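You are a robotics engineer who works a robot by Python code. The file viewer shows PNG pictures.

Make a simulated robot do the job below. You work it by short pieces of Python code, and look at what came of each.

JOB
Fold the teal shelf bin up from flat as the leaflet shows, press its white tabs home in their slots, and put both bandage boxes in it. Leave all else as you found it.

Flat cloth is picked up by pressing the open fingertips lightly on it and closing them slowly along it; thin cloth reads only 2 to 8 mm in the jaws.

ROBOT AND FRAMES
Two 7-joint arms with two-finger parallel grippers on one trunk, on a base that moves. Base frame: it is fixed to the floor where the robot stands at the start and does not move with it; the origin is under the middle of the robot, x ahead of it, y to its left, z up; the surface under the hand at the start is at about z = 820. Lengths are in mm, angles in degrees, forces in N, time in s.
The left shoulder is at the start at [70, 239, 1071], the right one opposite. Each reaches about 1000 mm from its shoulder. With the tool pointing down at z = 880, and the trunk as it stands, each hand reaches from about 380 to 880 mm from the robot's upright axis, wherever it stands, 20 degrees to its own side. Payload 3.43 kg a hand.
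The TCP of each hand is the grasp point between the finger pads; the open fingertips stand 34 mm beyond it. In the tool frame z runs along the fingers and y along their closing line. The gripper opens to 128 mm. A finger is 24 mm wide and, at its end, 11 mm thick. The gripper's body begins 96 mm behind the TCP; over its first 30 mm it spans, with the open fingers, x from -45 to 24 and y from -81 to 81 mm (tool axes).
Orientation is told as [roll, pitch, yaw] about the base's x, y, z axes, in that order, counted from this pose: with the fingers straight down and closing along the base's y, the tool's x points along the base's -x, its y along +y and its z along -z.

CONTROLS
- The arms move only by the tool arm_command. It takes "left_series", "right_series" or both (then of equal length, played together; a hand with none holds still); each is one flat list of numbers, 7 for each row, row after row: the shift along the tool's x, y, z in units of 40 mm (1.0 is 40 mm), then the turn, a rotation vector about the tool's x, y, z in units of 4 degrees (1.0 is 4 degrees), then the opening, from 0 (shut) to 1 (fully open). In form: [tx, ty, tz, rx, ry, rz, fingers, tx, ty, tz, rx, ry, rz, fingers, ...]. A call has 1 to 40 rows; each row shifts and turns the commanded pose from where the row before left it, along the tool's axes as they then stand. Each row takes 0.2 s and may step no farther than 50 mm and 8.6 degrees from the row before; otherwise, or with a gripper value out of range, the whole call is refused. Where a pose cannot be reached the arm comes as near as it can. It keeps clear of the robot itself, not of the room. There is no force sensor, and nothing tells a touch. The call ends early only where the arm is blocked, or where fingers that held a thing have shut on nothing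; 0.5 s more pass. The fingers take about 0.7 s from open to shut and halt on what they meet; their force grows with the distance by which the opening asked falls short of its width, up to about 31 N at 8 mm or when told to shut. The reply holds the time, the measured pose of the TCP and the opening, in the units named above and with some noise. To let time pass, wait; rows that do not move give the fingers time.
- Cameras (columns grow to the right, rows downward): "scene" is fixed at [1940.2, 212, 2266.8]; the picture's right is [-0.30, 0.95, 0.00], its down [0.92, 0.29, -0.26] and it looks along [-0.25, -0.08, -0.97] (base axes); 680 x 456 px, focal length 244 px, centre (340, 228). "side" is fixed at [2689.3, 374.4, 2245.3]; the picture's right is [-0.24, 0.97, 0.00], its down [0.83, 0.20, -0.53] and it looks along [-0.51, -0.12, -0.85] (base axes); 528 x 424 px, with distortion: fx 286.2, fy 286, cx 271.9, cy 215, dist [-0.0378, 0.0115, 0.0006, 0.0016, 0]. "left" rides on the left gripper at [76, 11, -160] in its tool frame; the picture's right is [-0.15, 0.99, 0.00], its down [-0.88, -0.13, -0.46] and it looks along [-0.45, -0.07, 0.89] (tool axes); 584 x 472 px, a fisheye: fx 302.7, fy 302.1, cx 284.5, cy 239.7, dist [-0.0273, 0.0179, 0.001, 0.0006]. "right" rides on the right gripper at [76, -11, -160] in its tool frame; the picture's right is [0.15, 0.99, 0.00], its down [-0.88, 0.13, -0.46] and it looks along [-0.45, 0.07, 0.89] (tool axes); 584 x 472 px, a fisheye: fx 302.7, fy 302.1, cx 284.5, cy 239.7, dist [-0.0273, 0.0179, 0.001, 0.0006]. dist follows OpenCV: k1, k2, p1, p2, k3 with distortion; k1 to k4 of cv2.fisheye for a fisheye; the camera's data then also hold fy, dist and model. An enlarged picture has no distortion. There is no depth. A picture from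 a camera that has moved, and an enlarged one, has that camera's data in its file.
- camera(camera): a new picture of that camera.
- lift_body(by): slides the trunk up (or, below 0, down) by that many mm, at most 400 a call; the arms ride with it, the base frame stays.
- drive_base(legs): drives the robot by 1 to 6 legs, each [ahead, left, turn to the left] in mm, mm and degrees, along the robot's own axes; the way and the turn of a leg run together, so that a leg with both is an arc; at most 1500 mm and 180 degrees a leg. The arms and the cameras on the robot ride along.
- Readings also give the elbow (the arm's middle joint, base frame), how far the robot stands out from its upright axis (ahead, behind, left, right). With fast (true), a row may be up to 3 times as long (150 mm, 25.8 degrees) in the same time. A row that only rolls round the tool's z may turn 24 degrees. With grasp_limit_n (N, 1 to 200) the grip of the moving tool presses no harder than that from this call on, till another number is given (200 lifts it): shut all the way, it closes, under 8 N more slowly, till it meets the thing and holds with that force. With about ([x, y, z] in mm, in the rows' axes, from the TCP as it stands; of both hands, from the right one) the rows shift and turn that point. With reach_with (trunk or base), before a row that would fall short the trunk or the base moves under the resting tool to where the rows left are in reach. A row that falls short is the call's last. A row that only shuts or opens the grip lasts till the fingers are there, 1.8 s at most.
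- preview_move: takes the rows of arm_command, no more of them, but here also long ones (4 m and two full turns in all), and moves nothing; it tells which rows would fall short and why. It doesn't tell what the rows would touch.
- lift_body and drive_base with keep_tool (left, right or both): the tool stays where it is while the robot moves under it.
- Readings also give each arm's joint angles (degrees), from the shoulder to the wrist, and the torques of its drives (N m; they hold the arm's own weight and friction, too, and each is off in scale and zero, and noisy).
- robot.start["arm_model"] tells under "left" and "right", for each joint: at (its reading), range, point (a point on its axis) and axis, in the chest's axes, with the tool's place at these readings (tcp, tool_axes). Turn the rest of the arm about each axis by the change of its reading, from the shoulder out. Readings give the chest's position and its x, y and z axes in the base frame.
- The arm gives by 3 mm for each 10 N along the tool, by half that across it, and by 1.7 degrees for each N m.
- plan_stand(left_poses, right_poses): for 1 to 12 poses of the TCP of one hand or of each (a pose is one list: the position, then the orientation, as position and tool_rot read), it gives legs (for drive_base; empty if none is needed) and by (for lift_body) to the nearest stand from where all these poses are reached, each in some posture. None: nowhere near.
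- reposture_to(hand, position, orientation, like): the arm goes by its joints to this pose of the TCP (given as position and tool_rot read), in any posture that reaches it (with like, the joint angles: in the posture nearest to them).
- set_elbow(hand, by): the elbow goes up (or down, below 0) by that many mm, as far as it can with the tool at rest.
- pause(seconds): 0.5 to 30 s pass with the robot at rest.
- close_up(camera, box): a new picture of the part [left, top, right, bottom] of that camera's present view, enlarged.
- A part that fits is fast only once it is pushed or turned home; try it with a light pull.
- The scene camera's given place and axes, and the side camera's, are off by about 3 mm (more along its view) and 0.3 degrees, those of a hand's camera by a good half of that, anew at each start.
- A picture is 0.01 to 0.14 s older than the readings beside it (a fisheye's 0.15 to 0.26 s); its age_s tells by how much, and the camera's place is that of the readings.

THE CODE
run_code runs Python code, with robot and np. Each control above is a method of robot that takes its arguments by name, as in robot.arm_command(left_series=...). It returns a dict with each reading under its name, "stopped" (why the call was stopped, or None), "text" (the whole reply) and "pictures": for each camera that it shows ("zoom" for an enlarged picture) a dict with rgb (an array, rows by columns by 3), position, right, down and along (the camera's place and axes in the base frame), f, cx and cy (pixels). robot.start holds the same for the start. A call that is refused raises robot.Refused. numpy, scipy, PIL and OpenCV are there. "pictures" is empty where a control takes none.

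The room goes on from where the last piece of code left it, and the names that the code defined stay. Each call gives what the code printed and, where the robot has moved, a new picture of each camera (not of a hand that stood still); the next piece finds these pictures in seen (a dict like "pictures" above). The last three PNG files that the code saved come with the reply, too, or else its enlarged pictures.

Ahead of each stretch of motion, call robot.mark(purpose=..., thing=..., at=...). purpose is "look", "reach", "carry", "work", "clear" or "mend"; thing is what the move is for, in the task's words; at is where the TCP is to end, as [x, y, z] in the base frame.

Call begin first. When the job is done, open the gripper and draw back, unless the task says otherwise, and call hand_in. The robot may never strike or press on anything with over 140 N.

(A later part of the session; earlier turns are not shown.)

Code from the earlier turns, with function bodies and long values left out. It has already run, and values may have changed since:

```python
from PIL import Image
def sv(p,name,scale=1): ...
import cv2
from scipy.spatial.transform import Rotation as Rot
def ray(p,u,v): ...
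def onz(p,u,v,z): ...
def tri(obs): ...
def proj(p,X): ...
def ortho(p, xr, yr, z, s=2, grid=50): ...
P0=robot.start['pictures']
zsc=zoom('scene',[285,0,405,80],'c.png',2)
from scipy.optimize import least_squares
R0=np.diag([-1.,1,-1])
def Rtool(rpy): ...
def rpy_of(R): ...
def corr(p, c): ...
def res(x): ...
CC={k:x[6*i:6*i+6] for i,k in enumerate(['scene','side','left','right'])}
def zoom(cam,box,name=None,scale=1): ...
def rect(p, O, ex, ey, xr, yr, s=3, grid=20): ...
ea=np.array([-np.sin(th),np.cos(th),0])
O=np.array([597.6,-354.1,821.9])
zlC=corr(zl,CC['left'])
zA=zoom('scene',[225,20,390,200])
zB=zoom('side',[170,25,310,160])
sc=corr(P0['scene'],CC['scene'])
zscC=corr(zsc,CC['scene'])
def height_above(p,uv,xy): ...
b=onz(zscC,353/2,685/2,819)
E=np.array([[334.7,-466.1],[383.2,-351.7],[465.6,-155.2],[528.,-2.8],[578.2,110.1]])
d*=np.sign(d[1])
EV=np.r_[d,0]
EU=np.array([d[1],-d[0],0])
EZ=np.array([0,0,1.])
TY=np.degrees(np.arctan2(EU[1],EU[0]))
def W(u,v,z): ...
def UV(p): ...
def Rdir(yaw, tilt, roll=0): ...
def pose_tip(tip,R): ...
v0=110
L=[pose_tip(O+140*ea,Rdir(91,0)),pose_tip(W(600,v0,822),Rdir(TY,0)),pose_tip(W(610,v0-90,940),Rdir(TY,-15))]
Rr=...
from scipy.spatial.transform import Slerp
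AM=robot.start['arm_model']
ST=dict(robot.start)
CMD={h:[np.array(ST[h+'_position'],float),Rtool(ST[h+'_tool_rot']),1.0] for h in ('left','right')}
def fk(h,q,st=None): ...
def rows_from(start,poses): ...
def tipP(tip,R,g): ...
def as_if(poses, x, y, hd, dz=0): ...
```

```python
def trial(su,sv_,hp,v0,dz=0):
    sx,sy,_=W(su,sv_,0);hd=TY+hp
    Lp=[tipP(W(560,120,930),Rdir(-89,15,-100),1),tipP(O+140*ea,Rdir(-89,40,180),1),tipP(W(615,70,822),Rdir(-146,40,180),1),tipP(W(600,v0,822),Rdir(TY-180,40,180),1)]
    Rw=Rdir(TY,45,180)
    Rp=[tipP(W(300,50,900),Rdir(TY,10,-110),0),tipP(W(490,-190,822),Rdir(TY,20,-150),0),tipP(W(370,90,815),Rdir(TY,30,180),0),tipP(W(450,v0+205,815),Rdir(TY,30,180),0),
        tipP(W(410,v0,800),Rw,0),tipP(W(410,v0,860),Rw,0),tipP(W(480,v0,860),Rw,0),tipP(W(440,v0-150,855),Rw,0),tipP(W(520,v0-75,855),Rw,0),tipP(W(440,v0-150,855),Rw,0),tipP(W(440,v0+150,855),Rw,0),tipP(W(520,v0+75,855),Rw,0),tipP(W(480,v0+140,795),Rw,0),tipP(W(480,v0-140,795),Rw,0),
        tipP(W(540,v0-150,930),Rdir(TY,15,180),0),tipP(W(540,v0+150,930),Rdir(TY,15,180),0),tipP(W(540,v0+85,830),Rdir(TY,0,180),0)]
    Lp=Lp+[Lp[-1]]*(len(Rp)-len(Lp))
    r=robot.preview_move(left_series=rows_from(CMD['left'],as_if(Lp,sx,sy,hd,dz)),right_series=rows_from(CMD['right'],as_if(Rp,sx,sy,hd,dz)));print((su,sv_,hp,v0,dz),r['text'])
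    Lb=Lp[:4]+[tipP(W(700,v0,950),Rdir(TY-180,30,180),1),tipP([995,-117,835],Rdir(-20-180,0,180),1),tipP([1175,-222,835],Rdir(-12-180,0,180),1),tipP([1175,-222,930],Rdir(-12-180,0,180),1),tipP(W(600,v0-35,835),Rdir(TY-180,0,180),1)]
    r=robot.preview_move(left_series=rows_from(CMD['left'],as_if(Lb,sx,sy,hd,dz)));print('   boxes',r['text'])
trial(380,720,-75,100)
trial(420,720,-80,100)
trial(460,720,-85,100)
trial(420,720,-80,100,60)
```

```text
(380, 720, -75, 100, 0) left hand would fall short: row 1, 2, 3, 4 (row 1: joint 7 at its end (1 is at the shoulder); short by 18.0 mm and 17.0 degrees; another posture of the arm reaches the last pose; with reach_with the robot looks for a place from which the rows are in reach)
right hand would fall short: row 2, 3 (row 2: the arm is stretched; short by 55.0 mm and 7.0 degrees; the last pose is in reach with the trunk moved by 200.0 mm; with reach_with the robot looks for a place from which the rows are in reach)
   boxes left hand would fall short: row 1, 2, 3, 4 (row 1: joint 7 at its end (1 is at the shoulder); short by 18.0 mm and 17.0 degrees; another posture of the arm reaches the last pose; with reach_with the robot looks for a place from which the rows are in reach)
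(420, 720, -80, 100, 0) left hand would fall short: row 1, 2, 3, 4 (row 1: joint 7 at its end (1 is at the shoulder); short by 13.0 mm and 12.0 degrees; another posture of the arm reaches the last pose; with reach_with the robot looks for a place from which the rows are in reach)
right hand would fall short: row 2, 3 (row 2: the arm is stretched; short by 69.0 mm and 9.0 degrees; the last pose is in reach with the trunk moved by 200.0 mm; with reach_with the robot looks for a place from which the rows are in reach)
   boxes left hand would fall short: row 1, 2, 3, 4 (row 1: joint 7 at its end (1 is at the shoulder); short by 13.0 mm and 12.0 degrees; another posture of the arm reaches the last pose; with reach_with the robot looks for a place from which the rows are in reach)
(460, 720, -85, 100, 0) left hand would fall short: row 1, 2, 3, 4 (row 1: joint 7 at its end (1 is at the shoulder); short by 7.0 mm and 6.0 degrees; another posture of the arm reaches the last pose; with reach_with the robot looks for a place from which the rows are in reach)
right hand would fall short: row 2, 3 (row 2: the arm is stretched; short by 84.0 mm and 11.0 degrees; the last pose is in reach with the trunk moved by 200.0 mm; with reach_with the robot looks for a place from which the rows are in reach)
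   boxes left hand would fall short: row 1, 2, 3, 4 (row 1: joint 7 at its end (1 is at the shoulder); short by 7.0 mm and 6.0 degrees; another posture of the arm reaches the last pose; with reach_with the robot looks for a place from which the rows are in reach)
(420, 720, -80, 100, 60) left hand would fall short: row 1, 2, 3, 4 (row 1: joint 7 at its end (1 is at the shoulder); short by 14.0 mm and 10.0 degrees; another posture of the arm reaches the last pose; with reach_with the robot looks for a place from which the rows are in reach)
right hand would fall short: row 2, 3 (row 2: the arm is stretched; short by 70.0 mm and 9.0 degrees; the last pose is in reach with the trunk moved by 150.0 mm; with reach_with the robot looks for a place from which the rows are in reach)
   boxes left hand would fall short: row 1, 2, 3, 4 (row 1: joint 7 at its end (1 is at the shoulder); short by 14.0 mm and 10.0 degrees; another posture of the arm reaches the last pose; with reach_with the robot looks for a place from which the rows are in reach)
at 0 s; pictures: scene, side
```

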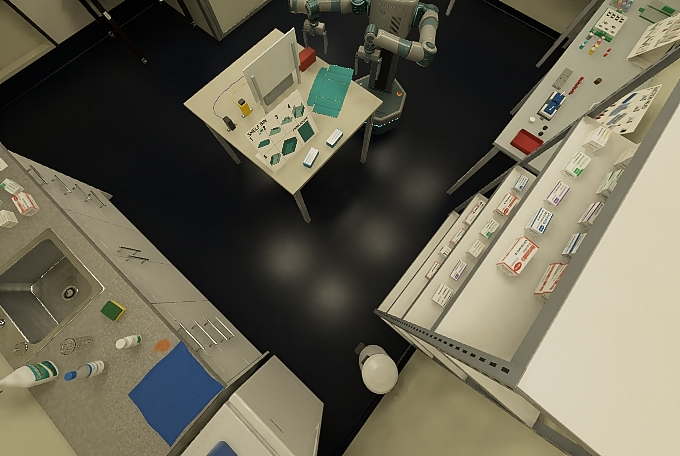

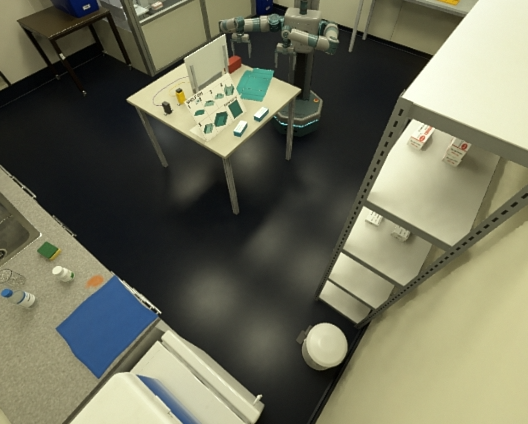

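```python
def trial(su,sv_,hp,v0,dz=0):
    sx,sy,_=W(su,sv_,0);hd=TY+hp
    Lp=[tipP(W(560,120,930),Rdir(-89,15,100),1),tipP(O+140*ea,Rdir(-89,40,180),1),tipP(W(615,70,822),Rdir(-146,40,180),1),tipP(W(600,v0,822),Rdir(TY-180,40,180),1)]
    Rw=Rdir(TY,45,180)
    Rp=[tipP(W(300,50,900),Rdir(TY,10,-110),0),tipP(W(490,-190,822),Rdir(TY-70,30,-110),0),tipP(W(370,90,815),Rdir(TY-30,30,-150),0),tipP(W(450,v0+205,815),Rdir(TY,30,180),0),
        tipP(W(410,v0,800),Rw,0),tipP(W(410,v0,860),Rw,0),tipP(W(480,v0,860),Rw,0),tipP(W(440,v0-150,855),Rw,0),tipP(W(520,v0-75,855),Rw,0),tipP(W(440,v0-150,855),Rw,0),tipP(W(440,v0+150,855),Rw,0),tipP(W(520,v0+75,855),Rw,0),tipP(W(480,v0+140,795),Rw,0),tipP(W(480,v0-140,795),Rw,0),
        tipP(W(590,v0-150,930),Rdir(TY,15,180),0),tipP(W(590,v0+150,930),Rdir(TY,15,180),0),tipP(W(610,v0+85,830),Rdir(TY,0,180),0),tipP(W(610,v0-85,830),Rdir(TY,0,180),0)]
    Lp=Lp+[Lp[-1]]*10+[tipP(W(670,v0,822),Rdir(TY-180,40,180),0)]*4
    r=robot.preview_move(left_series=rows_from(CMD['left'],as_if(Lp,sx,sy,hd,dz)),right_series=rows_from(CMD['right'],as_if(Rp,sx,sy,hd,dz)));print((su,sv_,hp,v0,dz),r['text'])
    Lb=Lp[:4]+[tipP(W(700,v0,950),Rdir(TY-180,30,180),1),tipP([995,-117,835],Rdir(-20-180,0,180),1),tipP([1175,-222,835],Rdir(-12-180,0,180),1),tipP([1175,-222,930],Rdir(-12-180,0,180),1),tipP(W(600,v0-35,835),Rdir(TY-180,0,180),1)]
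    r=robot.preview_move(left_series=rows_from(CMD['left'],as_if(Lb,sx,sy,hd,dz)));print('   boxes',r['text'])
trial(380,720,-75,100)
trial(380,680,-75,100)
trial(380,720,-75,140)
trial(350,690,-70,120)
print('other table',UV(onz(corr(P0['scene'],CC['scene']),447,195,0)),UV(height_above(corr(P0['scene'],CC['scene']),(496,147),onz(corr(P0['scene'],CC['scene']),447,195,0)[:2])),UV(onz(corr(P0['scene'],CC['scene']),493,144,820)))
print('cabinet',onz(corr(P0['scene'],CC['scene']),218,41,0))
```

```text
(380, 720, -75, 100, 0) every row is in reach
   boxes every row is in reach
(380, 680, -75, 100, 0) right hand would fall short: row 4 (row 4: joint 4 at its end (1 is at the shoulder); short by 48.0 mm and 3.0 degrees; the last pose is in reach with the trunk moved by 150.0 mm; with reach_with the robot looks for a place from which the rows are in reach)
   boxes every row is in reach
(380, 720, -75, 140, 0) right hand would fall short: row 4 (row 4: joint 4 at its end (1 is at the shoulder); short by 37.0 mm and 2.0 degrees; the last pose is in reach with the trunk moved by 150.0 mm; with reach_with the robot looks for a place from which the rows are in reach)
   boxes every row is in reach
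(350, 690, -70, 120, 0) right hand would fall short: row 4, 5, 11 (row 4: joint 4 at its end (1 is at the shoulder); short by 79.0 mm and 5.0 degrees; another posture of the arm reaches the last pose; with reach_with the robot looks for a place from which the rows are in reach)
   boxes every row is in reach
other table [ 285.4 1149.9    0. ] [ 283.6 1136.2  809.2] [ 287.1 1107.3  820. ]
cabinet [ -442.6 -2080.8     0. ]
at 0 s; pictures: scene, side
```

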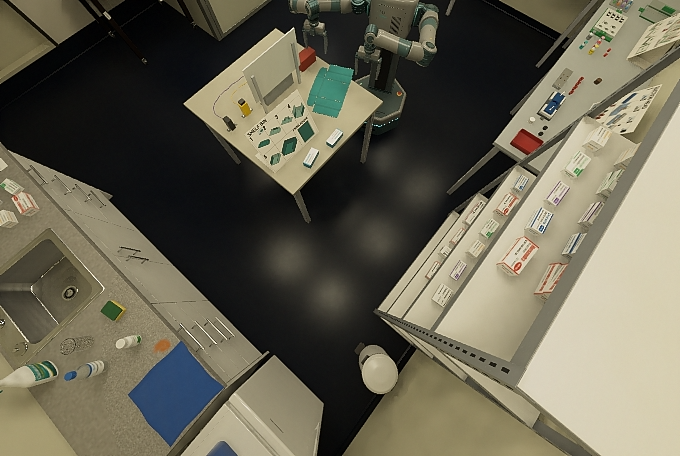

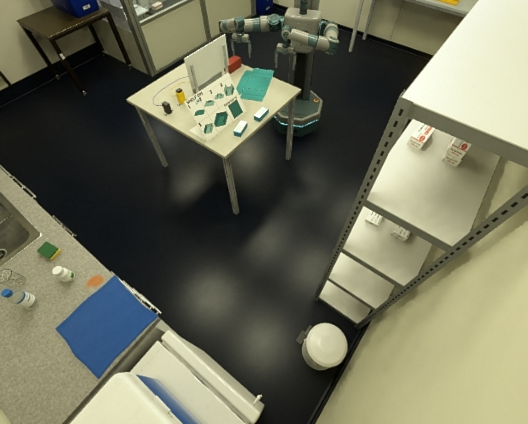

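```python
def upd(r):
    for k,v in r.items():
        if k not in('pictures',): ST[k]=v
def brief(r):
    print('stopped',r['stopped'],'t',r.get('time'))
    for h in('left','right'):
        p=np.array(r[h+'_position']);R=Rtool(r[h+'_tool_rot'])
        print(h,'tipUV',UV(p+34*R[:,2]),'rot',r[h+'_tool_rot'],'w',r[h+'_width'],'err',UV(p+34*R[:,2]-CMD[h][0]-34*CMD[h][1][:,2]),'\n   q',r[h+'_joint angles'],'tq',r[h+'_joint torques'],'elbow',UV(r[h+'_elbow']))
d=W(380,720,0)[:2];w=np.radians(TY-75)
V=np.array([[np.sin(w),-(1-np.cos(w))],[1-np.cos(w),np.sin(w)]])/w
t=np.linalg.solve(V,d);print(d,t,np.degrees(w))
robot.mark(purpose='reach',thing='teal shelf bin',at=[float(x) for x in tipP(O+140*ea+8*EZ,Rdir(-89,40,180),1)[0]])
r=robot.drive_base(legs=[[float(t[0]),float(t[1]),float(np.degrees(w))]]);upd(r);print(r['text'])
```

```text
[629.4 516.4] [ 27.8 921.7] -97.81050379514191
time: 4.9
left_position: [527.1, -16.1, 999.7]
left_tool_rot: [0.2, 0.1, -95.9]
left_width: 128.2
left_joint angles: [100.3, 10.3, -77.8, 92.6, -79.0, 103.4, -95.3]
left_joint torques: [24.14, -0.6, 12.49, -2.62, 0.01, -0.19, 0.25]
left_elbow: [857.3, 14.8, 1154.1]
right_position: [140.7, 173.0, 962.1]
right_tool_rot: [0.2, 0.0, -95.9]
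right_width: 128.1
right_joint angles: [67.1, 77.6, -39.4, 127.0, -76.3, 115.1, -129.6]
right_joint torques: [12.69, 5.34, 8.14, -0.59, 0.03, -0.02, 0.11]
right_elbow: [-43.6, 414.9, 1050.6]
trunk travel left (down, up): [-551.0, 389.0]
robot x, y, heading: [621.0, 530.8, -95.8]
stands out: [600.0, 299.0, 350.0, 737.0]
chest position: [619.8, 526.0, 1070.8]
chest axes: [[-0.1018, -0.9948, -0.0034], [0.9948, -0.1018, 0.0023], [-0.0027, -0.0032, 1.0]]
cut short: leg 1
at 5 s; pictures: scene, right, left, side
```

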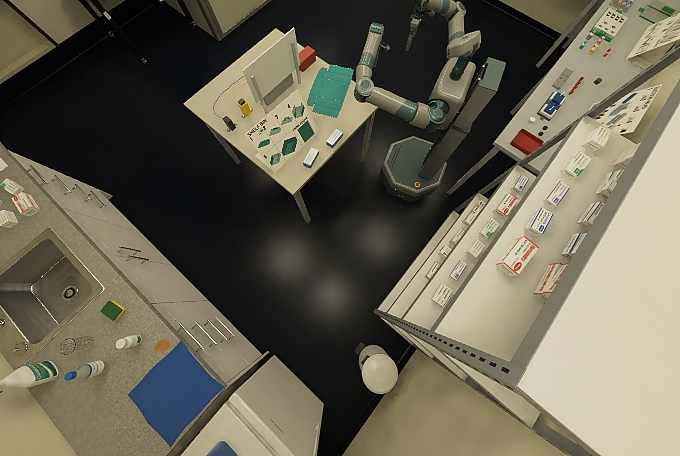

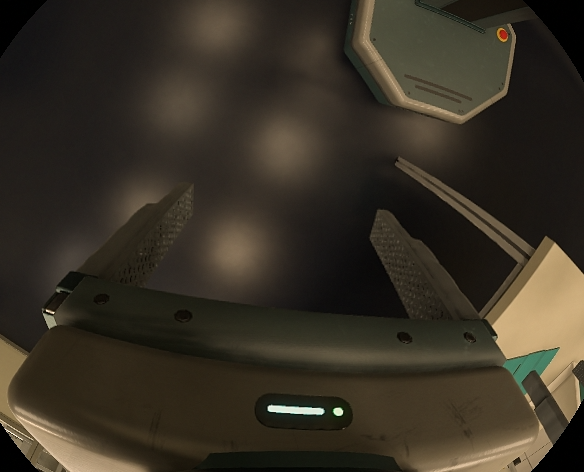

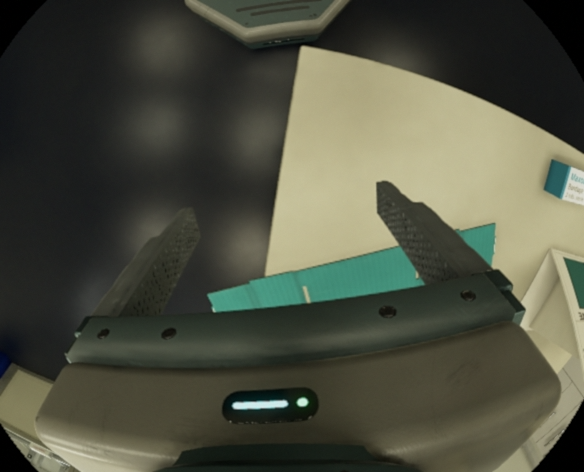

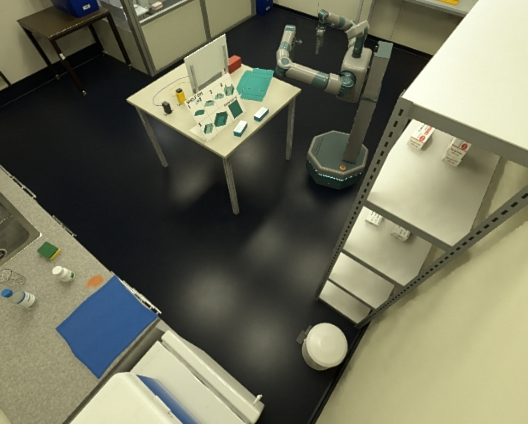

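```python
print({k:v for k,v in r.items() if k not in('pictures','text')})
for h in CMD: CMD[h]=[np.array(ST[h+'_position'],float),Rtool(ST[h+'_tool_rot']),1.0]
T=2.8
def panels(back=0,ears=(0,0),sides=((0,0,0),(0,0,0))):
    # mid-surface polygons in bin axes (a depth, b lateral, h up from the base's mid-plane); index 0: b<0, 1: b>0
    out={}
    out['base']=np.array([[1.2,-88.5,0],[195,-88.5,0],[195,88.5,0],[1.2,88.5,0]])
    tb=np.radians(back);up=np.array([-np.cos(tb),0,np.sin(tb)]);nin=np.array([np.sin(tb),0,np.cos(tb)]);o=np.array([1.2,0,0]);B=np.array([0,1.,0])
    out['back']=np.array([o-85*B,o+85*B,o+85*B+62.5*up,o-85*B+62.5*up])
    for i,s in enumerate((-1,1)):
        e=np.radians(ears[i]);d=s*B*np.cos(e)+nin*np.sin(e)
        out['ear%d'%i]=np.array([o+85*s*B+l*d+hh*up for l,hh in[(0,3.1),(88.4,3.1),(92.8,7.7),(92.8,45.2),(68,56.2),(0,60.7)]])
        an=np.radians(np.cumsum(sides[i]));D=[np.array([0,s*np.cos(x),np.sin(x)]) for x in an];A=np.array([1.,0,0])
        h0=88.5*s*B;h1=h0+63*D[0];h2=h1+6.6*D[1]
        out['outer%d'%i]=np.array([h0,h0+196.3*A,h1+196.3*A,h1])
        out['strip%d'%i]=np.array([h1+4*A,h1+192.5*A,h2+192.2*A,h2+4.3*A])
        out['inner%d'%i]=np.array([h2+a*A+l*D[2] for a,l in[(4.3,0),(192.2,0),(189,61.2),(167,61.2),(165,64.2),(134,64.2),(132,61.2),(64.5,61.2),(62.5,64.2),(31,64.2),(29,61.2),(7.3,61.2)]])
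        for j,(a0,a1) in enumerate([(28.6,65.3),(131.2,167.9)]): out['slot%d%d'%(i,j)]=np.array([[a0,79.2*s,T/2],[a1,79.2*s,T/2],[a1,84*s,T/2],[a0,84*s,T/2]])
    return out
def binR(pose): return Rot.from_euler('z',pose[3],degrees=True).as_matrix()
def Bw(pose,p): return np.array(p,float)@binR(pose).T+np.array(pose[:3])
def overlay(p,pose,pan,scale=2,col=(255,0,0)):
    im=cv2.resize(p['rgb'],None,fx=scale,fy=scale,interpolation=cv2.INTER_CUBIC)
    for k,poly in pan.items():
        pts=np.concatenate([np.linspace(poly[i],poly[(i+1)%len(poly)],6) for i in range(len(poly))])
        uv=proj(p,Bw(pose,pts))*scale-0.5
        cv2.polylines(im,[np.round(np.clip(uv,-2e4,2e4)*8).astype(np.int32)],True,col,1,cv2.LINE_AA,3)
    return im
def look(cam,pts,margin=6):
    p=corr(robot.camera(camera=cam)['pictures'][cam],CC[cam]);uv=proj(p,pts);H,Wd=p['rgb'].shape[:2]
    lo=np.maximum(uv.min(0)-margin,0);hi=np.minimum(uv.max(0)+margin,[Wd,H])
    return zoom(cam,[lo[0],lo[1],hi[0],hi[1]])
BIN=[597.6,-354.1,820.5,91.05]
z=zoom('left',[180,20,520,330])
im=overlay(z,BIN,panels())
for q in [W(489.4,326,818)]: cv2.circle(im,tuple(int(x) for x in proj(z,q)[0]*2),4,(255,0,0),1)
Image.fromarray(im).save('a.png')
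zoom('scene',[340,30,560,220],'b.png',1.5)
```

```text
{'stopped': None, 'time': 4.9, 'left_position': [527.1, -16.1, 999.7], 'left_tool_rot': [0.2, 0.1, -95.9], 'left_width': 128.2, 'left_joint angles': [100.3, 10.3, -77.8, 92.6, -79.0, 103.4, -95.3], 'left_joint torques': [24.14, -0.6, 12.49, -2.62, 0.01, -0.19, 0.25], 'left_elbow': [857.3, 14.8, 1154.1], 'right_position': [140.7, 173.0, 962.1], 'right_tool_rot': [0.2, 0.0, -95.9], 'right_width': 128.1, 'right_joint angles': [67.1, 77.6, -39.4, 127.0, -76.3, 115.1, -129.6], 'right_joint torques': [12.69, 5.34, 8.14, -0.59, 0.03, -0.02, 0.11], 'right_elbow': [-43.6, 414.9, 1050.6], 'trunk travel left (down, up)': [-551.0, 389.0], 'robot x, y, heading': [621.0, 530.8, -95.8], 'stands out': [600.0, 299.0, 350.0, 737.0], 'chest position': [619.8, 526.0, 1070.8], 'chest axes': [[-0.1018, -0.9948, -0.0034], [0.9948, -0.1018, 0.0023], [-0.0027, -0.0032, 1.0]], 'cut short': 'leg 1'}
at 5 s; pictures: a.png, b.png
```

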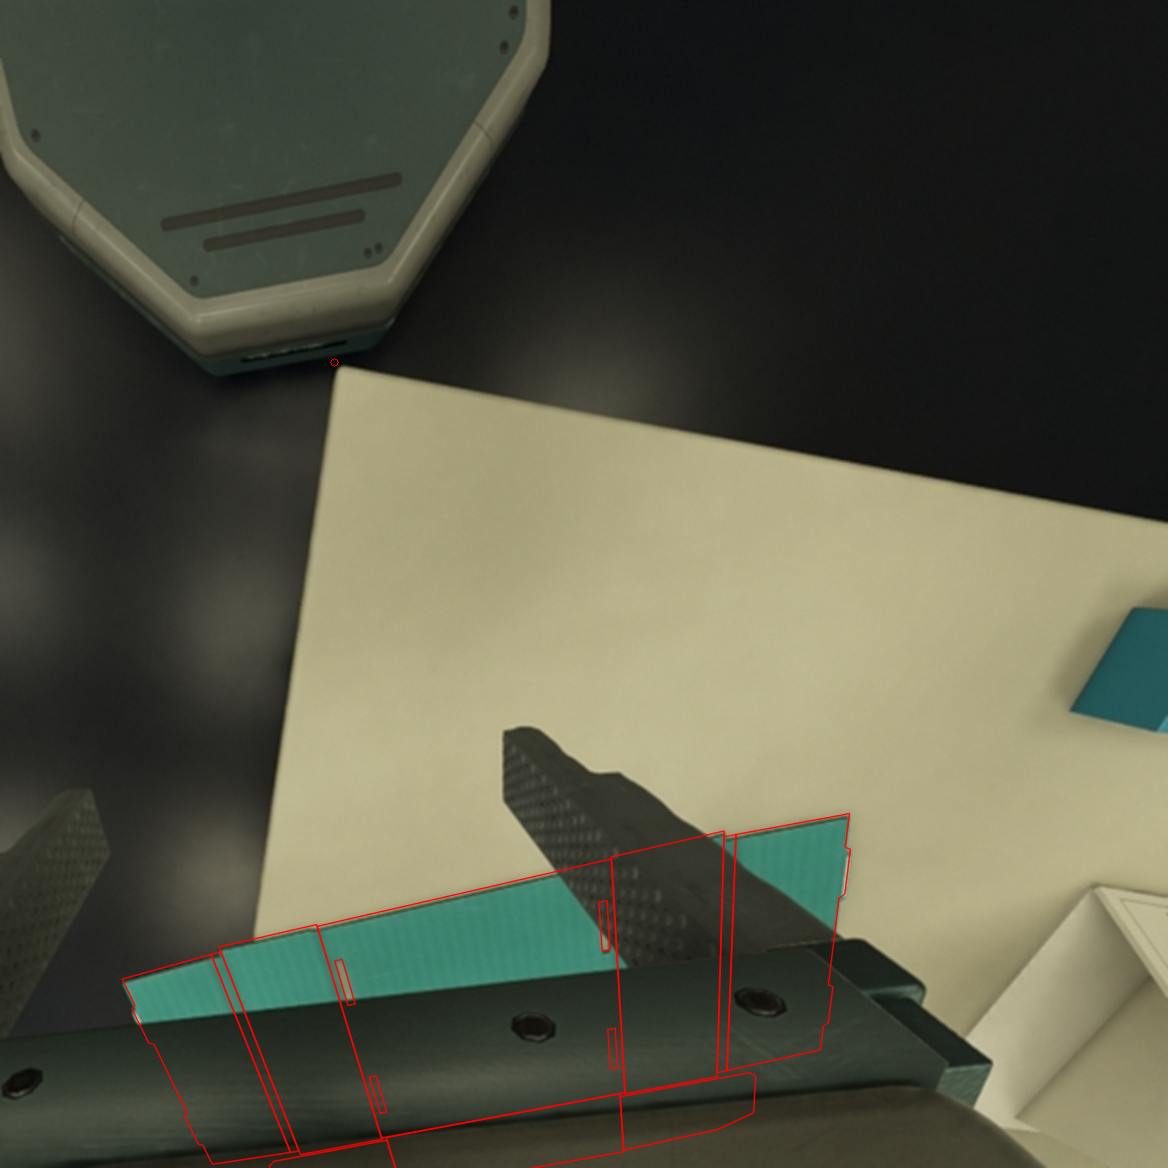

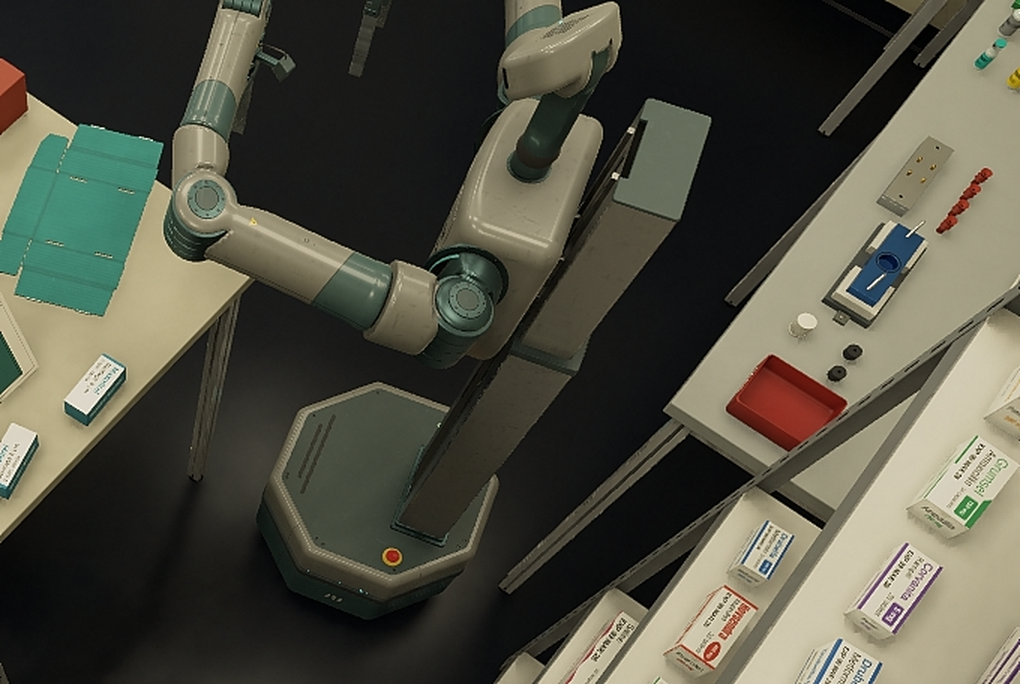

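```python
from scipy.interpolate import PchipInterpolator
from scipy.spatial.transform import RotationSpline
def path(start,wps,n=None,vmax=40,wmax=7.8,ease=True):
    P=[start]+list(wps)
    pos=np.array([p[0] for p in P]);Rs=Rot.from_matrix([p[1] for p in P]);g=np.array([p[2] for p in P],float)
    d=[max(np.linalg.norm(pos[i+1]-pos[i])/vmax,np.degrees((Rs[i].inv()*Rs[i+1]).magnitude())/wmax,0.05) for i in range(len(P)-1)]
    s=np.r_[0,np.cumsum(d)];fp=PchipInterpolator(s,pos);fr=RotationSpline(s,Rs) if len(P)>2 else Slerp(s,Rs)
    m=n or max(int(np.ceil(s[-1])),1)
    while True:
        w=np.ones(m)
        if ease and m>=4: w[0]=w[-1]=0.5
        tt=np.clip(np.cumsum(w)/w.sum()*s[-1],0,s[-1])
        out=[[fp(t),fr(t).as_matrix(),float(np.interp(t,s,g))] for t in tt]
        a=np.array(rows_from(start,out)).reshape(-1,7)
        if np.linalg.norm(a[:,:3],axis=1).max()*40<min(vmax*1.2,49) and np.linalg.norm(a[:,3:6],axis=1).max()*4<8.5: return out
        m+=1
LOG=[]
def go(left=None,right=None,check=True,**kw):
    S={h:list(p) for h,p in(('left',left),('right',right)) if p}
    n=max(len(p) for p in S.values())
    for h in S: S[h]+= [S[h][-1]]*(n-len(S[h]))
    for i in range(0,n,40):
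        a={h+'_series':rows_from(CMD[h],S[h][i:i+40]) for h in S}
        if check:
            t=robot.preview_move(**a)['text']
            if 'every row is in reach' not in t: print('NOT MOVED:',t);return None
        r=robot.arm_command(**a,**kw);upd(r)
        for h in S: CMD[h]=[np.array(x) for x in S[h][i:i+40][-1][:2]]+[S[h][i:i+40][-1][2]]
        LOG.append({k:v for k,v in r.items() if k!='pictures'})
        if r['stopped']: print(r['text']);break
    extra=[k for k in r if k not in robot.start]
    if extra: print({k:r[k] for k in extra})
    brief(r);return r
def holdP(pose,a,b,z,g,tilt=40):
    R=Rdir(pose[3]-180,tilt,180);c=Bw(pose,[a,b,0]);c[2]=z
    return [c-R@np.array([-12,0,34.]),R,g]
H0=holdP(BIN,145,0,828,1)
mid=tipP((CMD['left'][0]+34*CMD['left'][1][:,2]+Bw(BIN,[145,0,20]))/2+[0,0,10],Rdir(-89,20,86),1)
Lp=path(CMD['left'],[mid,H0]);print(len(Lp))
robot.mark(purpose='reach',thing='base of the teal shelf bin',at=[float(x) for x in holdP(BIN,145,0,820,1)[0]])
r=go(left=Lp)
z=zoom('left',[60,20,520,330]);Image.fromarray(overlay(z,BIN,panels())).save('a.png')
```

```text
25
{"left joints allow a turn about the tool's z of": [290.0, -110.0]}
stopped None t 11.3
left tipUV [635.8  29.5 835.8] rot [0.1, 39.8, 91.3] w 128.2 err [2.6 0.1 0.1] 
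   q [85.4, 20.1, -87.7, 100.2, -134.1, 89.1, 86.9] tq [25.3, -2.55, 12.33, -1.2, -0.67, -0.22, 0.36] elbow [ 846.9  368.9 1037.5]
right tipUV [ 63.4 214.3 928.4] rot [0.1, 0.1, -95.8] w 128.1 err [0.6 0.2 0.3] 
   q [67.1, 77.5, -39.4, 127.0, -76.2, 115.2, -129.6] tq [11.54, 5.8, 7.72, -0.8, -0.11, -0.22, 0.07] elbow [-203.1  364.  1049.2]
at 11 s; pictures: scene, left, side, a.png
```

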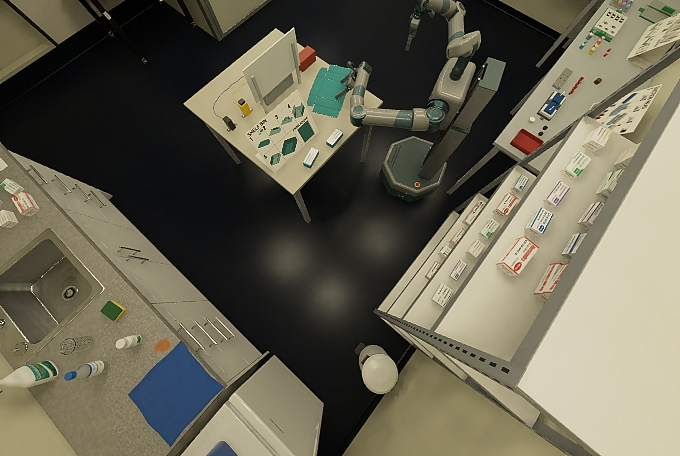

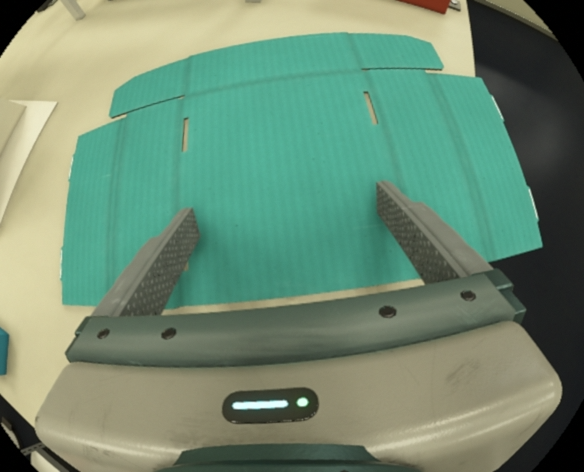

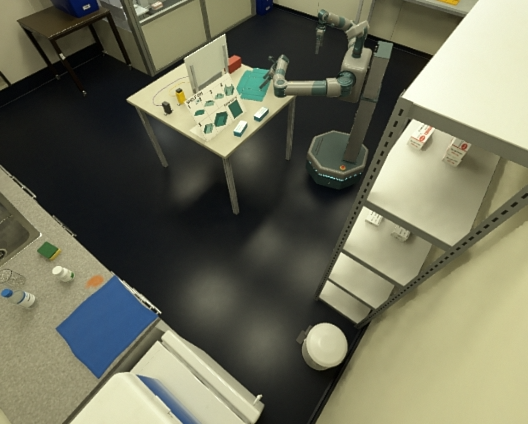

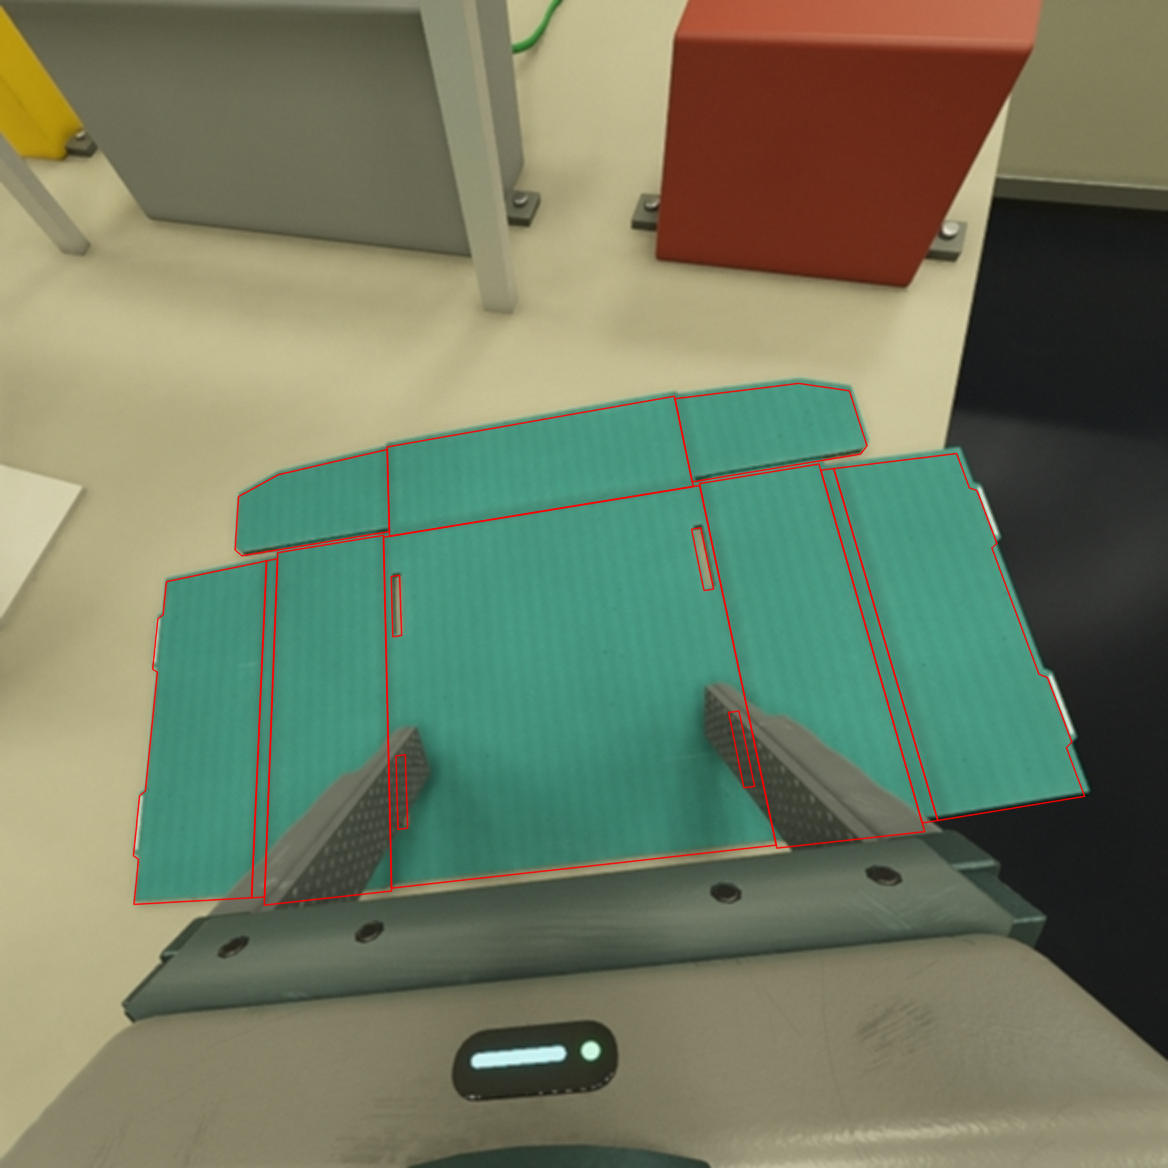

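```python
def sync(h,k=1.0,z=True):
    p=np.array(ST[h+'_position'],float);R=Rtool(ST[h+'_tool_rot'])
    d=(p-CMD[h][0])*k
    if not z: d[2]=0
    CMD[h][0]=CMD[h][0]+d
    CMD[h][1]=Rot.from_rotvec(k*Rot.from_matrix(R@CMD[h][1].T).as_rotvec()).as_matrix()@CMD[h][1]
def force(h,a,b):
    # change of the force ON the tip between two readings, from the drive torques
    tcp,R,pts,axs=fk(h,b[h+'_joint angles'],b);tip=tcp+34*R[:,2]
    J=np.cross(axs,(tip-pts)/1000);dt=np.array(b[h+'_joint torques'])-np.array(a[h+'_joint torques'])
    w=1/np.array([.6,.6,.35,.35,.1,.1,.1])
    return UV(-np.linalg.lstsq(J*w[:,None],dt*w,rcond=None)[0])
sync('left',0.8)
robot.mark(purpose='work',thing='base of the teal shelf bin (hold it down)',at=[float(x) for x in holdP(BIN,145,0,819,1)[0]])
r=go(left=[holdP(BIN,145,0,823,1),holdP(BIN,145,0,819,1)])
print(force('left',LOG[-2],LOG[-1]))
```

```text
{"left joints allow a turn about the tool's z of": [290.0, -110.0]}
stopped None t 12.3
left tipUV [634.1  28.8 830.4] rot [0.0, 40.4, 91.2] w 128.2 err [ 0.9 -0.7  3.7] 
   q [84.9, 19.9, -88.1, 100.3, -135.2, 88.9, 87.4] tq [20.24, -2.95, 10.4, -0.53, 0.29, -0.6, 0.23] elbow [ 851.2  374.5 1034.7]
right tipUV [ 63.1 214.5 928.3] rot [0.1, 0.1, -95.8] w 128.1 err [0.4 0.5 0.2] 
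   q [67.1, 77.5, -39.4, 127.0, -76.3, 115.1, -129.7] tq [11.95, 5.13, 8.18, -1.08, -0.09, -0.05, 0.09] elbow [-203.1  364.  1049.2]
[1.4 0.8 5.9]
at 12 s; pictures: scene, left, side
```

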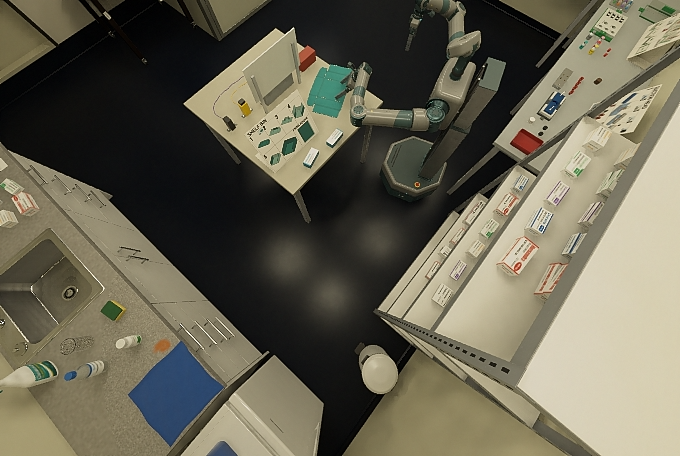

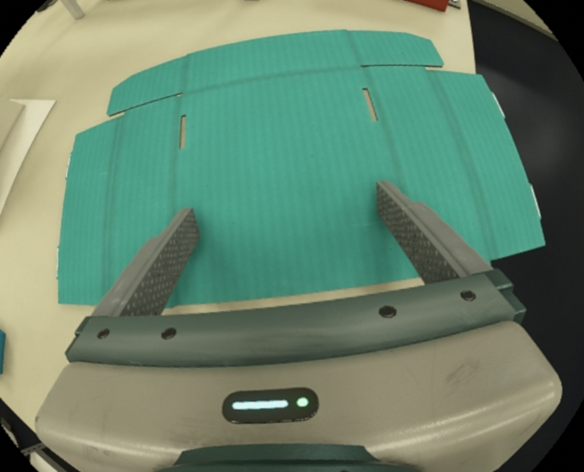

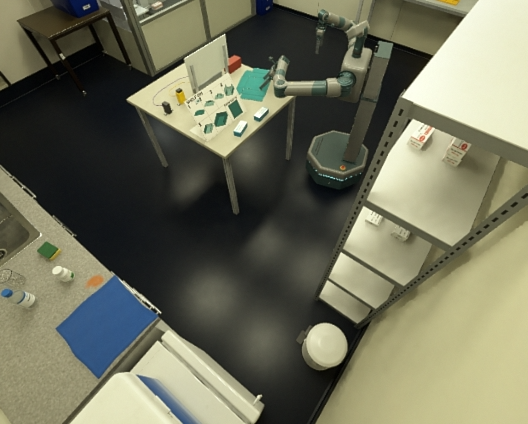

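```python
ZB=821.3;BIN[2]=ZB
BIN0=list(BIN);BIN1=list(W(460,100,ZB))+[TY]
def swing(f):
    c=(1-f)*Bw(BIN0,[145,0,0])+f*Bw(BIN1,[145,0,0]);y=(1-f)*BIN0[3]+f*BIN1[3]
    return list(c-binR([0,0,0,y])@np.array([145,0,0.]))+[y]
robot.mark(purpose='work',thing='teal shelf bin blank (swing its back edge over the table edge)',at=[float(x) for x in holdP(BIN1,145,0,818,1)[0]])
Lp=[holdP(swing(f),145,0,818,1) for f in (0.025,0.07,0.12,0.17,0.22,0.25)]
r=go(left=Lp);print(force('left',LOG[0],LOG[-1]))
z=zoom('left',[60,20,520,330]);Image.fromarray(overlay(z,swing(0.25),panels())).save('a.png')
```

```text
{"left joints allow a turn about the tool's z of": [280.0, -160.0]}
stopped None t 14.1
left tipUV [621.9  43.6 830.3] rot [0.0, 40.8, 63.1] w 128.2 err [-0.7 -0.7  4.5] 
   q [85.0, 30.2, -88.6, 107.3, -130.2, 68.7, 62.9] tq [19.48, -1.74, 9.81, -0.8, 0.22, -0.13, 0.15] elbow [ 908.1  419.6 1035.6]
right tipUV [ 63.1 214.4 928.3] rot [0.1, 0.1, -95.8] w 128.1 err [0.3 0.3 0.2] 
   q [67.0, 77.6, -39.5, 127.0, -76.4, 115.0, -129.8] tq [12.58, 5.43, 8.47, -1.17, -0.05, 0.0, 0.09] elbow [-202.3  362.2 1047.3]
[1.2 0.8 6.5]
at 14 s; pictures: scene, left, side, a.png
```

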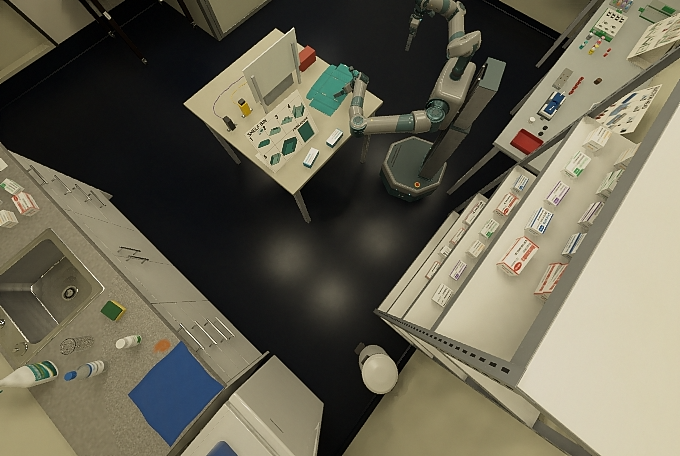

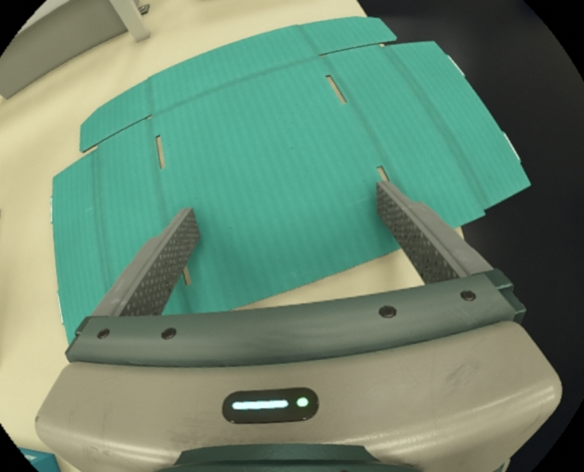

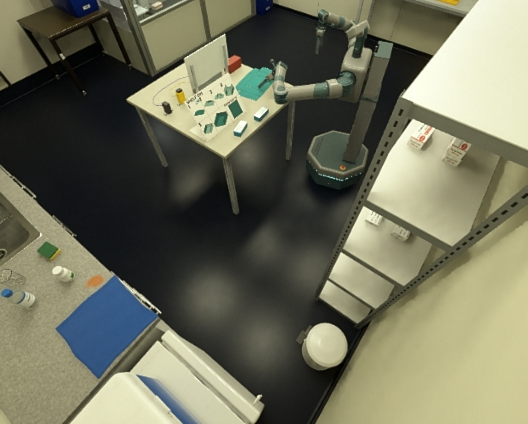

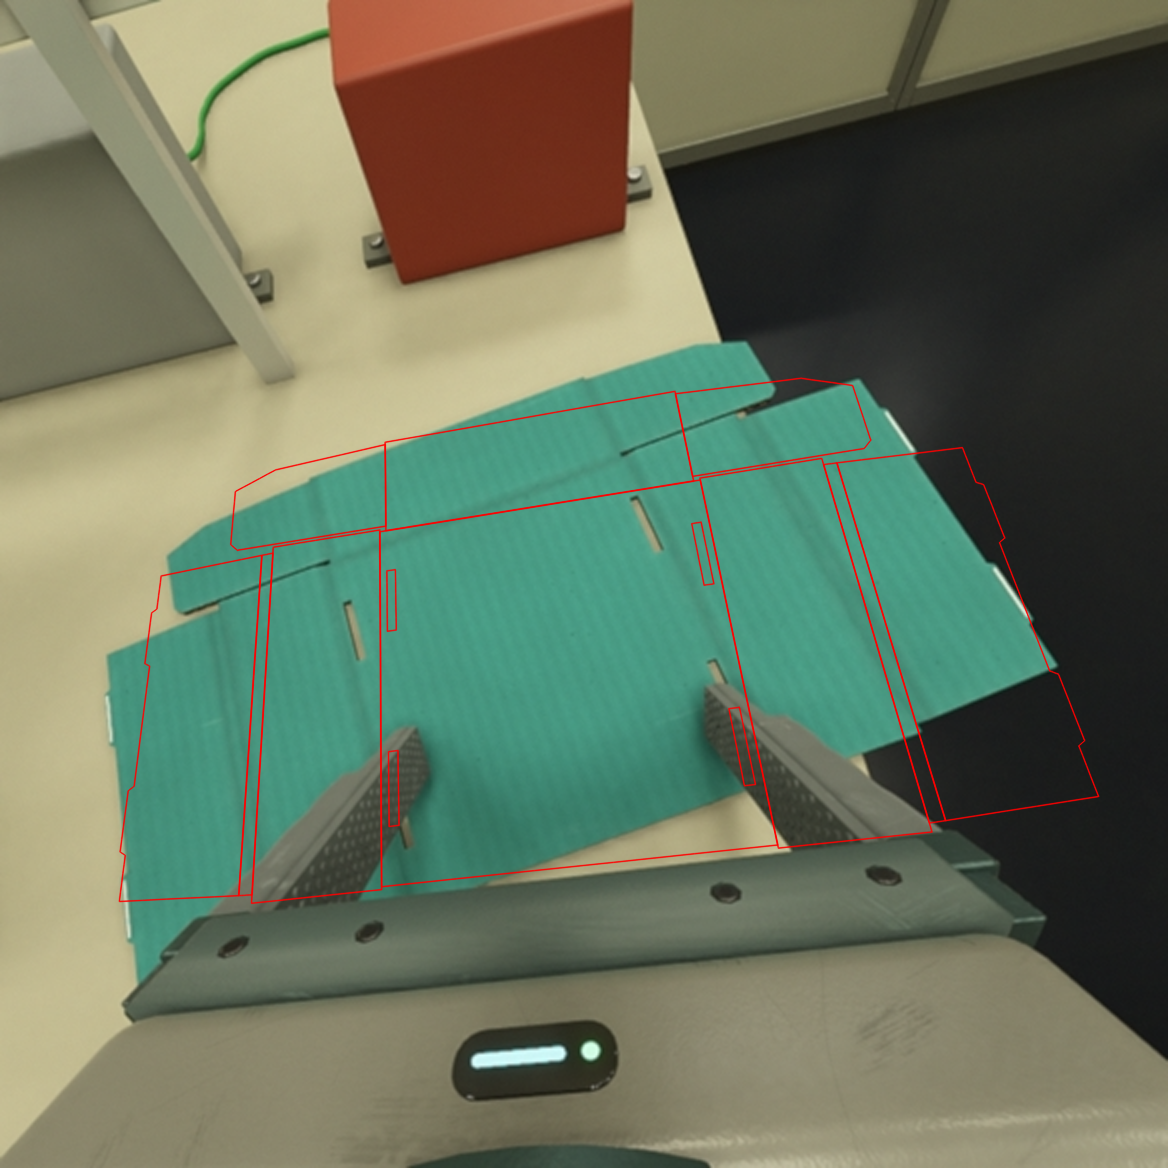

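```python
def fit_pose(p,pairs,pose0,scale=2):
    def f(x): return np.concatenate([proj(p,Bw([x[0],x[1],pose0[2],x[2]],m))[0]-np.array(uv)/scale for m,uv in pairs])
    s=least_squares(f,[pose0[0],pose0[1],pose0[3]]);print('fit rms px',np.sqrt(np.mean(s.fun**2)).round(2))
    return [s.x[0],s.x[1],pose0[2],s.x[2]]
def Wb(pose,p): return (np.array(p,float)-np.array(pose[:3]))@binR(pose)
BIN=fit_pose(z,[((7.3,219.3,1.4),(860,379)),((189,219.3,1.4),(1057,663)),((7.3,-219.3,1.4),(107,655)),((-61.3,86.4,1.4),(585,377)),((-61.3,-86.4,1.4),(309,479))],BIN)
print(np.array(BIN),UV(BIN[:3]))
def contacts(h='left'):
    p=np.array(ST[h+'_position']);R=Rtool(ST[h+'_tool_rot']);w=ST[h+'_width']/2+5.5
    return [p+R@np.array([-12,s*w,34.]) for s in(-1,1)]
print([Wb(BIN,c) for c in contacts()])
print('push point',UV(Bw(BIN,[-6,203,0])))
def rod(R,tip,g=0,L=130,step=2.0):
    # points on the edges and faces of both fingers
    pts=[]
    for s in(-1,1):
        for l in np.arange(0,L+.1,step):
            th=11 if l<44 else 16
            for x,y in[(x,y) for x in(-12,-6,0,6,12) for y in(0,th/2,th)]:
                pts.append([x,s*(g*64+y),-l])
    return np.array(pts)@R.T+tip
hc0=CMD['left'][0]+CMD['left'][1]@np.array([-12,0,34.]);hy0=swing(0.25)[3]
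BINa=list(BIN)
far=hc0+binR([0,0,0,hy0])@np.array([0,-69.5,0]);farB=Wb(BINa,far);farB[2]=0
def plan_swing(f):
    # holder pose and blank pose; the blank catches up about the far fingertip
    c1=Bw(BIN1,farB+[0,69.5,0]);c=(1-f)*hc0+f*c1;y=(1-f)*hy0+f*TY
    yb=y+(BINa[3]-hy0)*max(0,1-f/0.5)
    o=c+binR([0,0,0,y])@np.array([0,-69.5,0])-binR([0,0,0,yb])@farB
    return holdP([c[0],c[1],0,y],0,0,818,1),[o[0],o[1],ZB,yb]
def pusher(pose,f,gap=0,dz=0):
    tilt=-16+f*26
    R=Rdir(pose[3],tilt,180)
    # the finger's front face meets the edge 12 mm above the tip
    c=Bw(pose,[6.6-gap,204,dz])
    return [c-R@np.array([12,0,34-12.]),R,0]
fs=np.r_[0.02,np.linspace(0.07,0.96,14),1]
Lp=[plan_swing(f)[0] for f in fs];Rp=[pusher(plan_swing(f)[1],f) for f in fs]
pre=pusher(BINa,0,gap=8);hi=pusher(BINa,0,gap=14,dz=45);hi[0]=hi[0]-25*EU
Ra=path(CMD['right'],[hi,pre]);print(len(Ra))
for P in Ra[-4:]+Rp[:3]:
    q=rod(P[1],P[0]+34*P[1][:,2]);q=q[q[:,2]<823];print(UV(P[0]+34*P[1][:,2]),(q@EU).max() if len(q) else None)
print(robot.preview_move(left_series=rows_from(CMD['left'],[CMD['left']]*len(Ra)+Lp),right_series=rows_from(CMD['right'],Ra+Rp))['text'])
a=np.array(rows_from(pre,Rp)).reshape(-1,7);print(np.linalg.norm(a[:,:3],axis=1)*40,np.linalg.norm(a[:,3:6],axis=1)*4)
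```

```text
fit rms px 0.8
[ 557.1 -339.7  821.3   75.9] [645.2 -97.2 821.3]
[array([136.1, -68.1,   1.1]), array([166.9,  67.6,   1.1])]
push point [ 445.5 -133.8  821.3]
20
[ 411.7 -150.6  864.6] None
[ 425.2 -149.5  854.9] None
[ 439.2 -146.5  828.2] None
[ 446.  -144.1  813.1] 458.6359890007687
[ 437.1 -127.4  812.9] 449.28511198162664
[ 419.2 -104.3  812.6] 430.32755135417904
[398.3 -70.2 812.2] 410.9271529554287
every row is in reach
[18.5 28.2 38.5 38.4 38.2 38.  37.7 37.4 30.2 27.3 27.1 26.8 26.6 26.3 26.  15.1] [2.3 5.7 7.9 7.9 7.9 7.9 7.9 7.9 6.6 6.1 6.1 6.1 6.1 6.1 6.1 3.6]
at 14 s; pictures: scene, side
```

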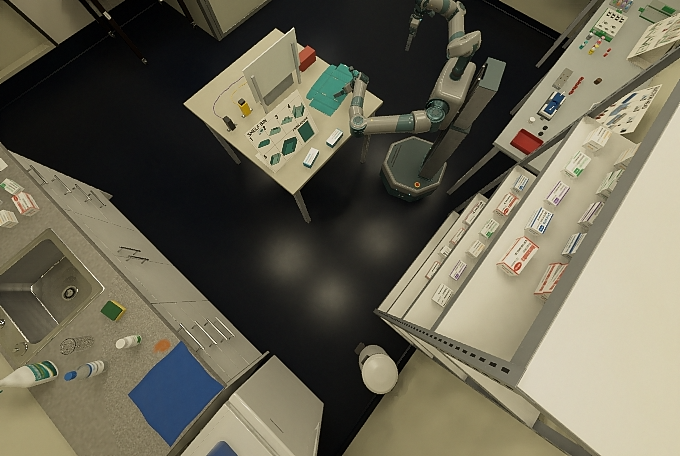

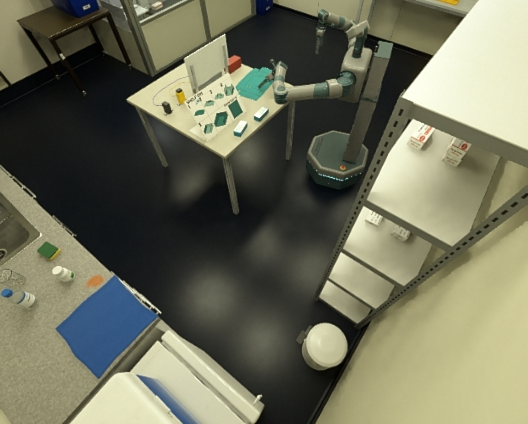

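```python
sync('right',0.7)
Ra=path(CMD['right'],[hi,pre])
robot.mark(purpose='reach',thing='overhanging edge of the teal shelf bin blank',at=[float(x) for x in pre[0]])
r=go(right=Ra)
z=zoom('right',[60,20,520,330]);Image.fromarray(overlay(z,BIN,panels())).save('a.png')
```

```text
{"right joints allow a turn about the tool's z of": [330.0, -30.0]}
stopped None t 19.3
left tipUV [622.   44.  830.1] rot [0.0, 40.8, 62.9] w 128.2 err [-0.7 -0.3  4.3] 
   q [85.3, 30.2, -88.9, 107.6, -130.2, 68.5, 63.1] tq [19.65, -0.9, 9.55, -1.42, 0.37, 0.11, 0.19] elbow [ 909.6  417.5 1040.8]
right tipUV [ 444.7 -142.   813.4] rot [0.1, -15.8, -104.1] w 0.0 err [-1.3  2.1  0.3] 
   q [87.0, 18.0, -81.0, 54.1, -108.1, 83.1, -135.9] tq [31.47, 0.41, 8.35, 0.64, -0.2, -0.28, 0.11] elbow [ 183.4  165.2 1055.7]
at 19 s; pictures: scene, right, side, a.png
```

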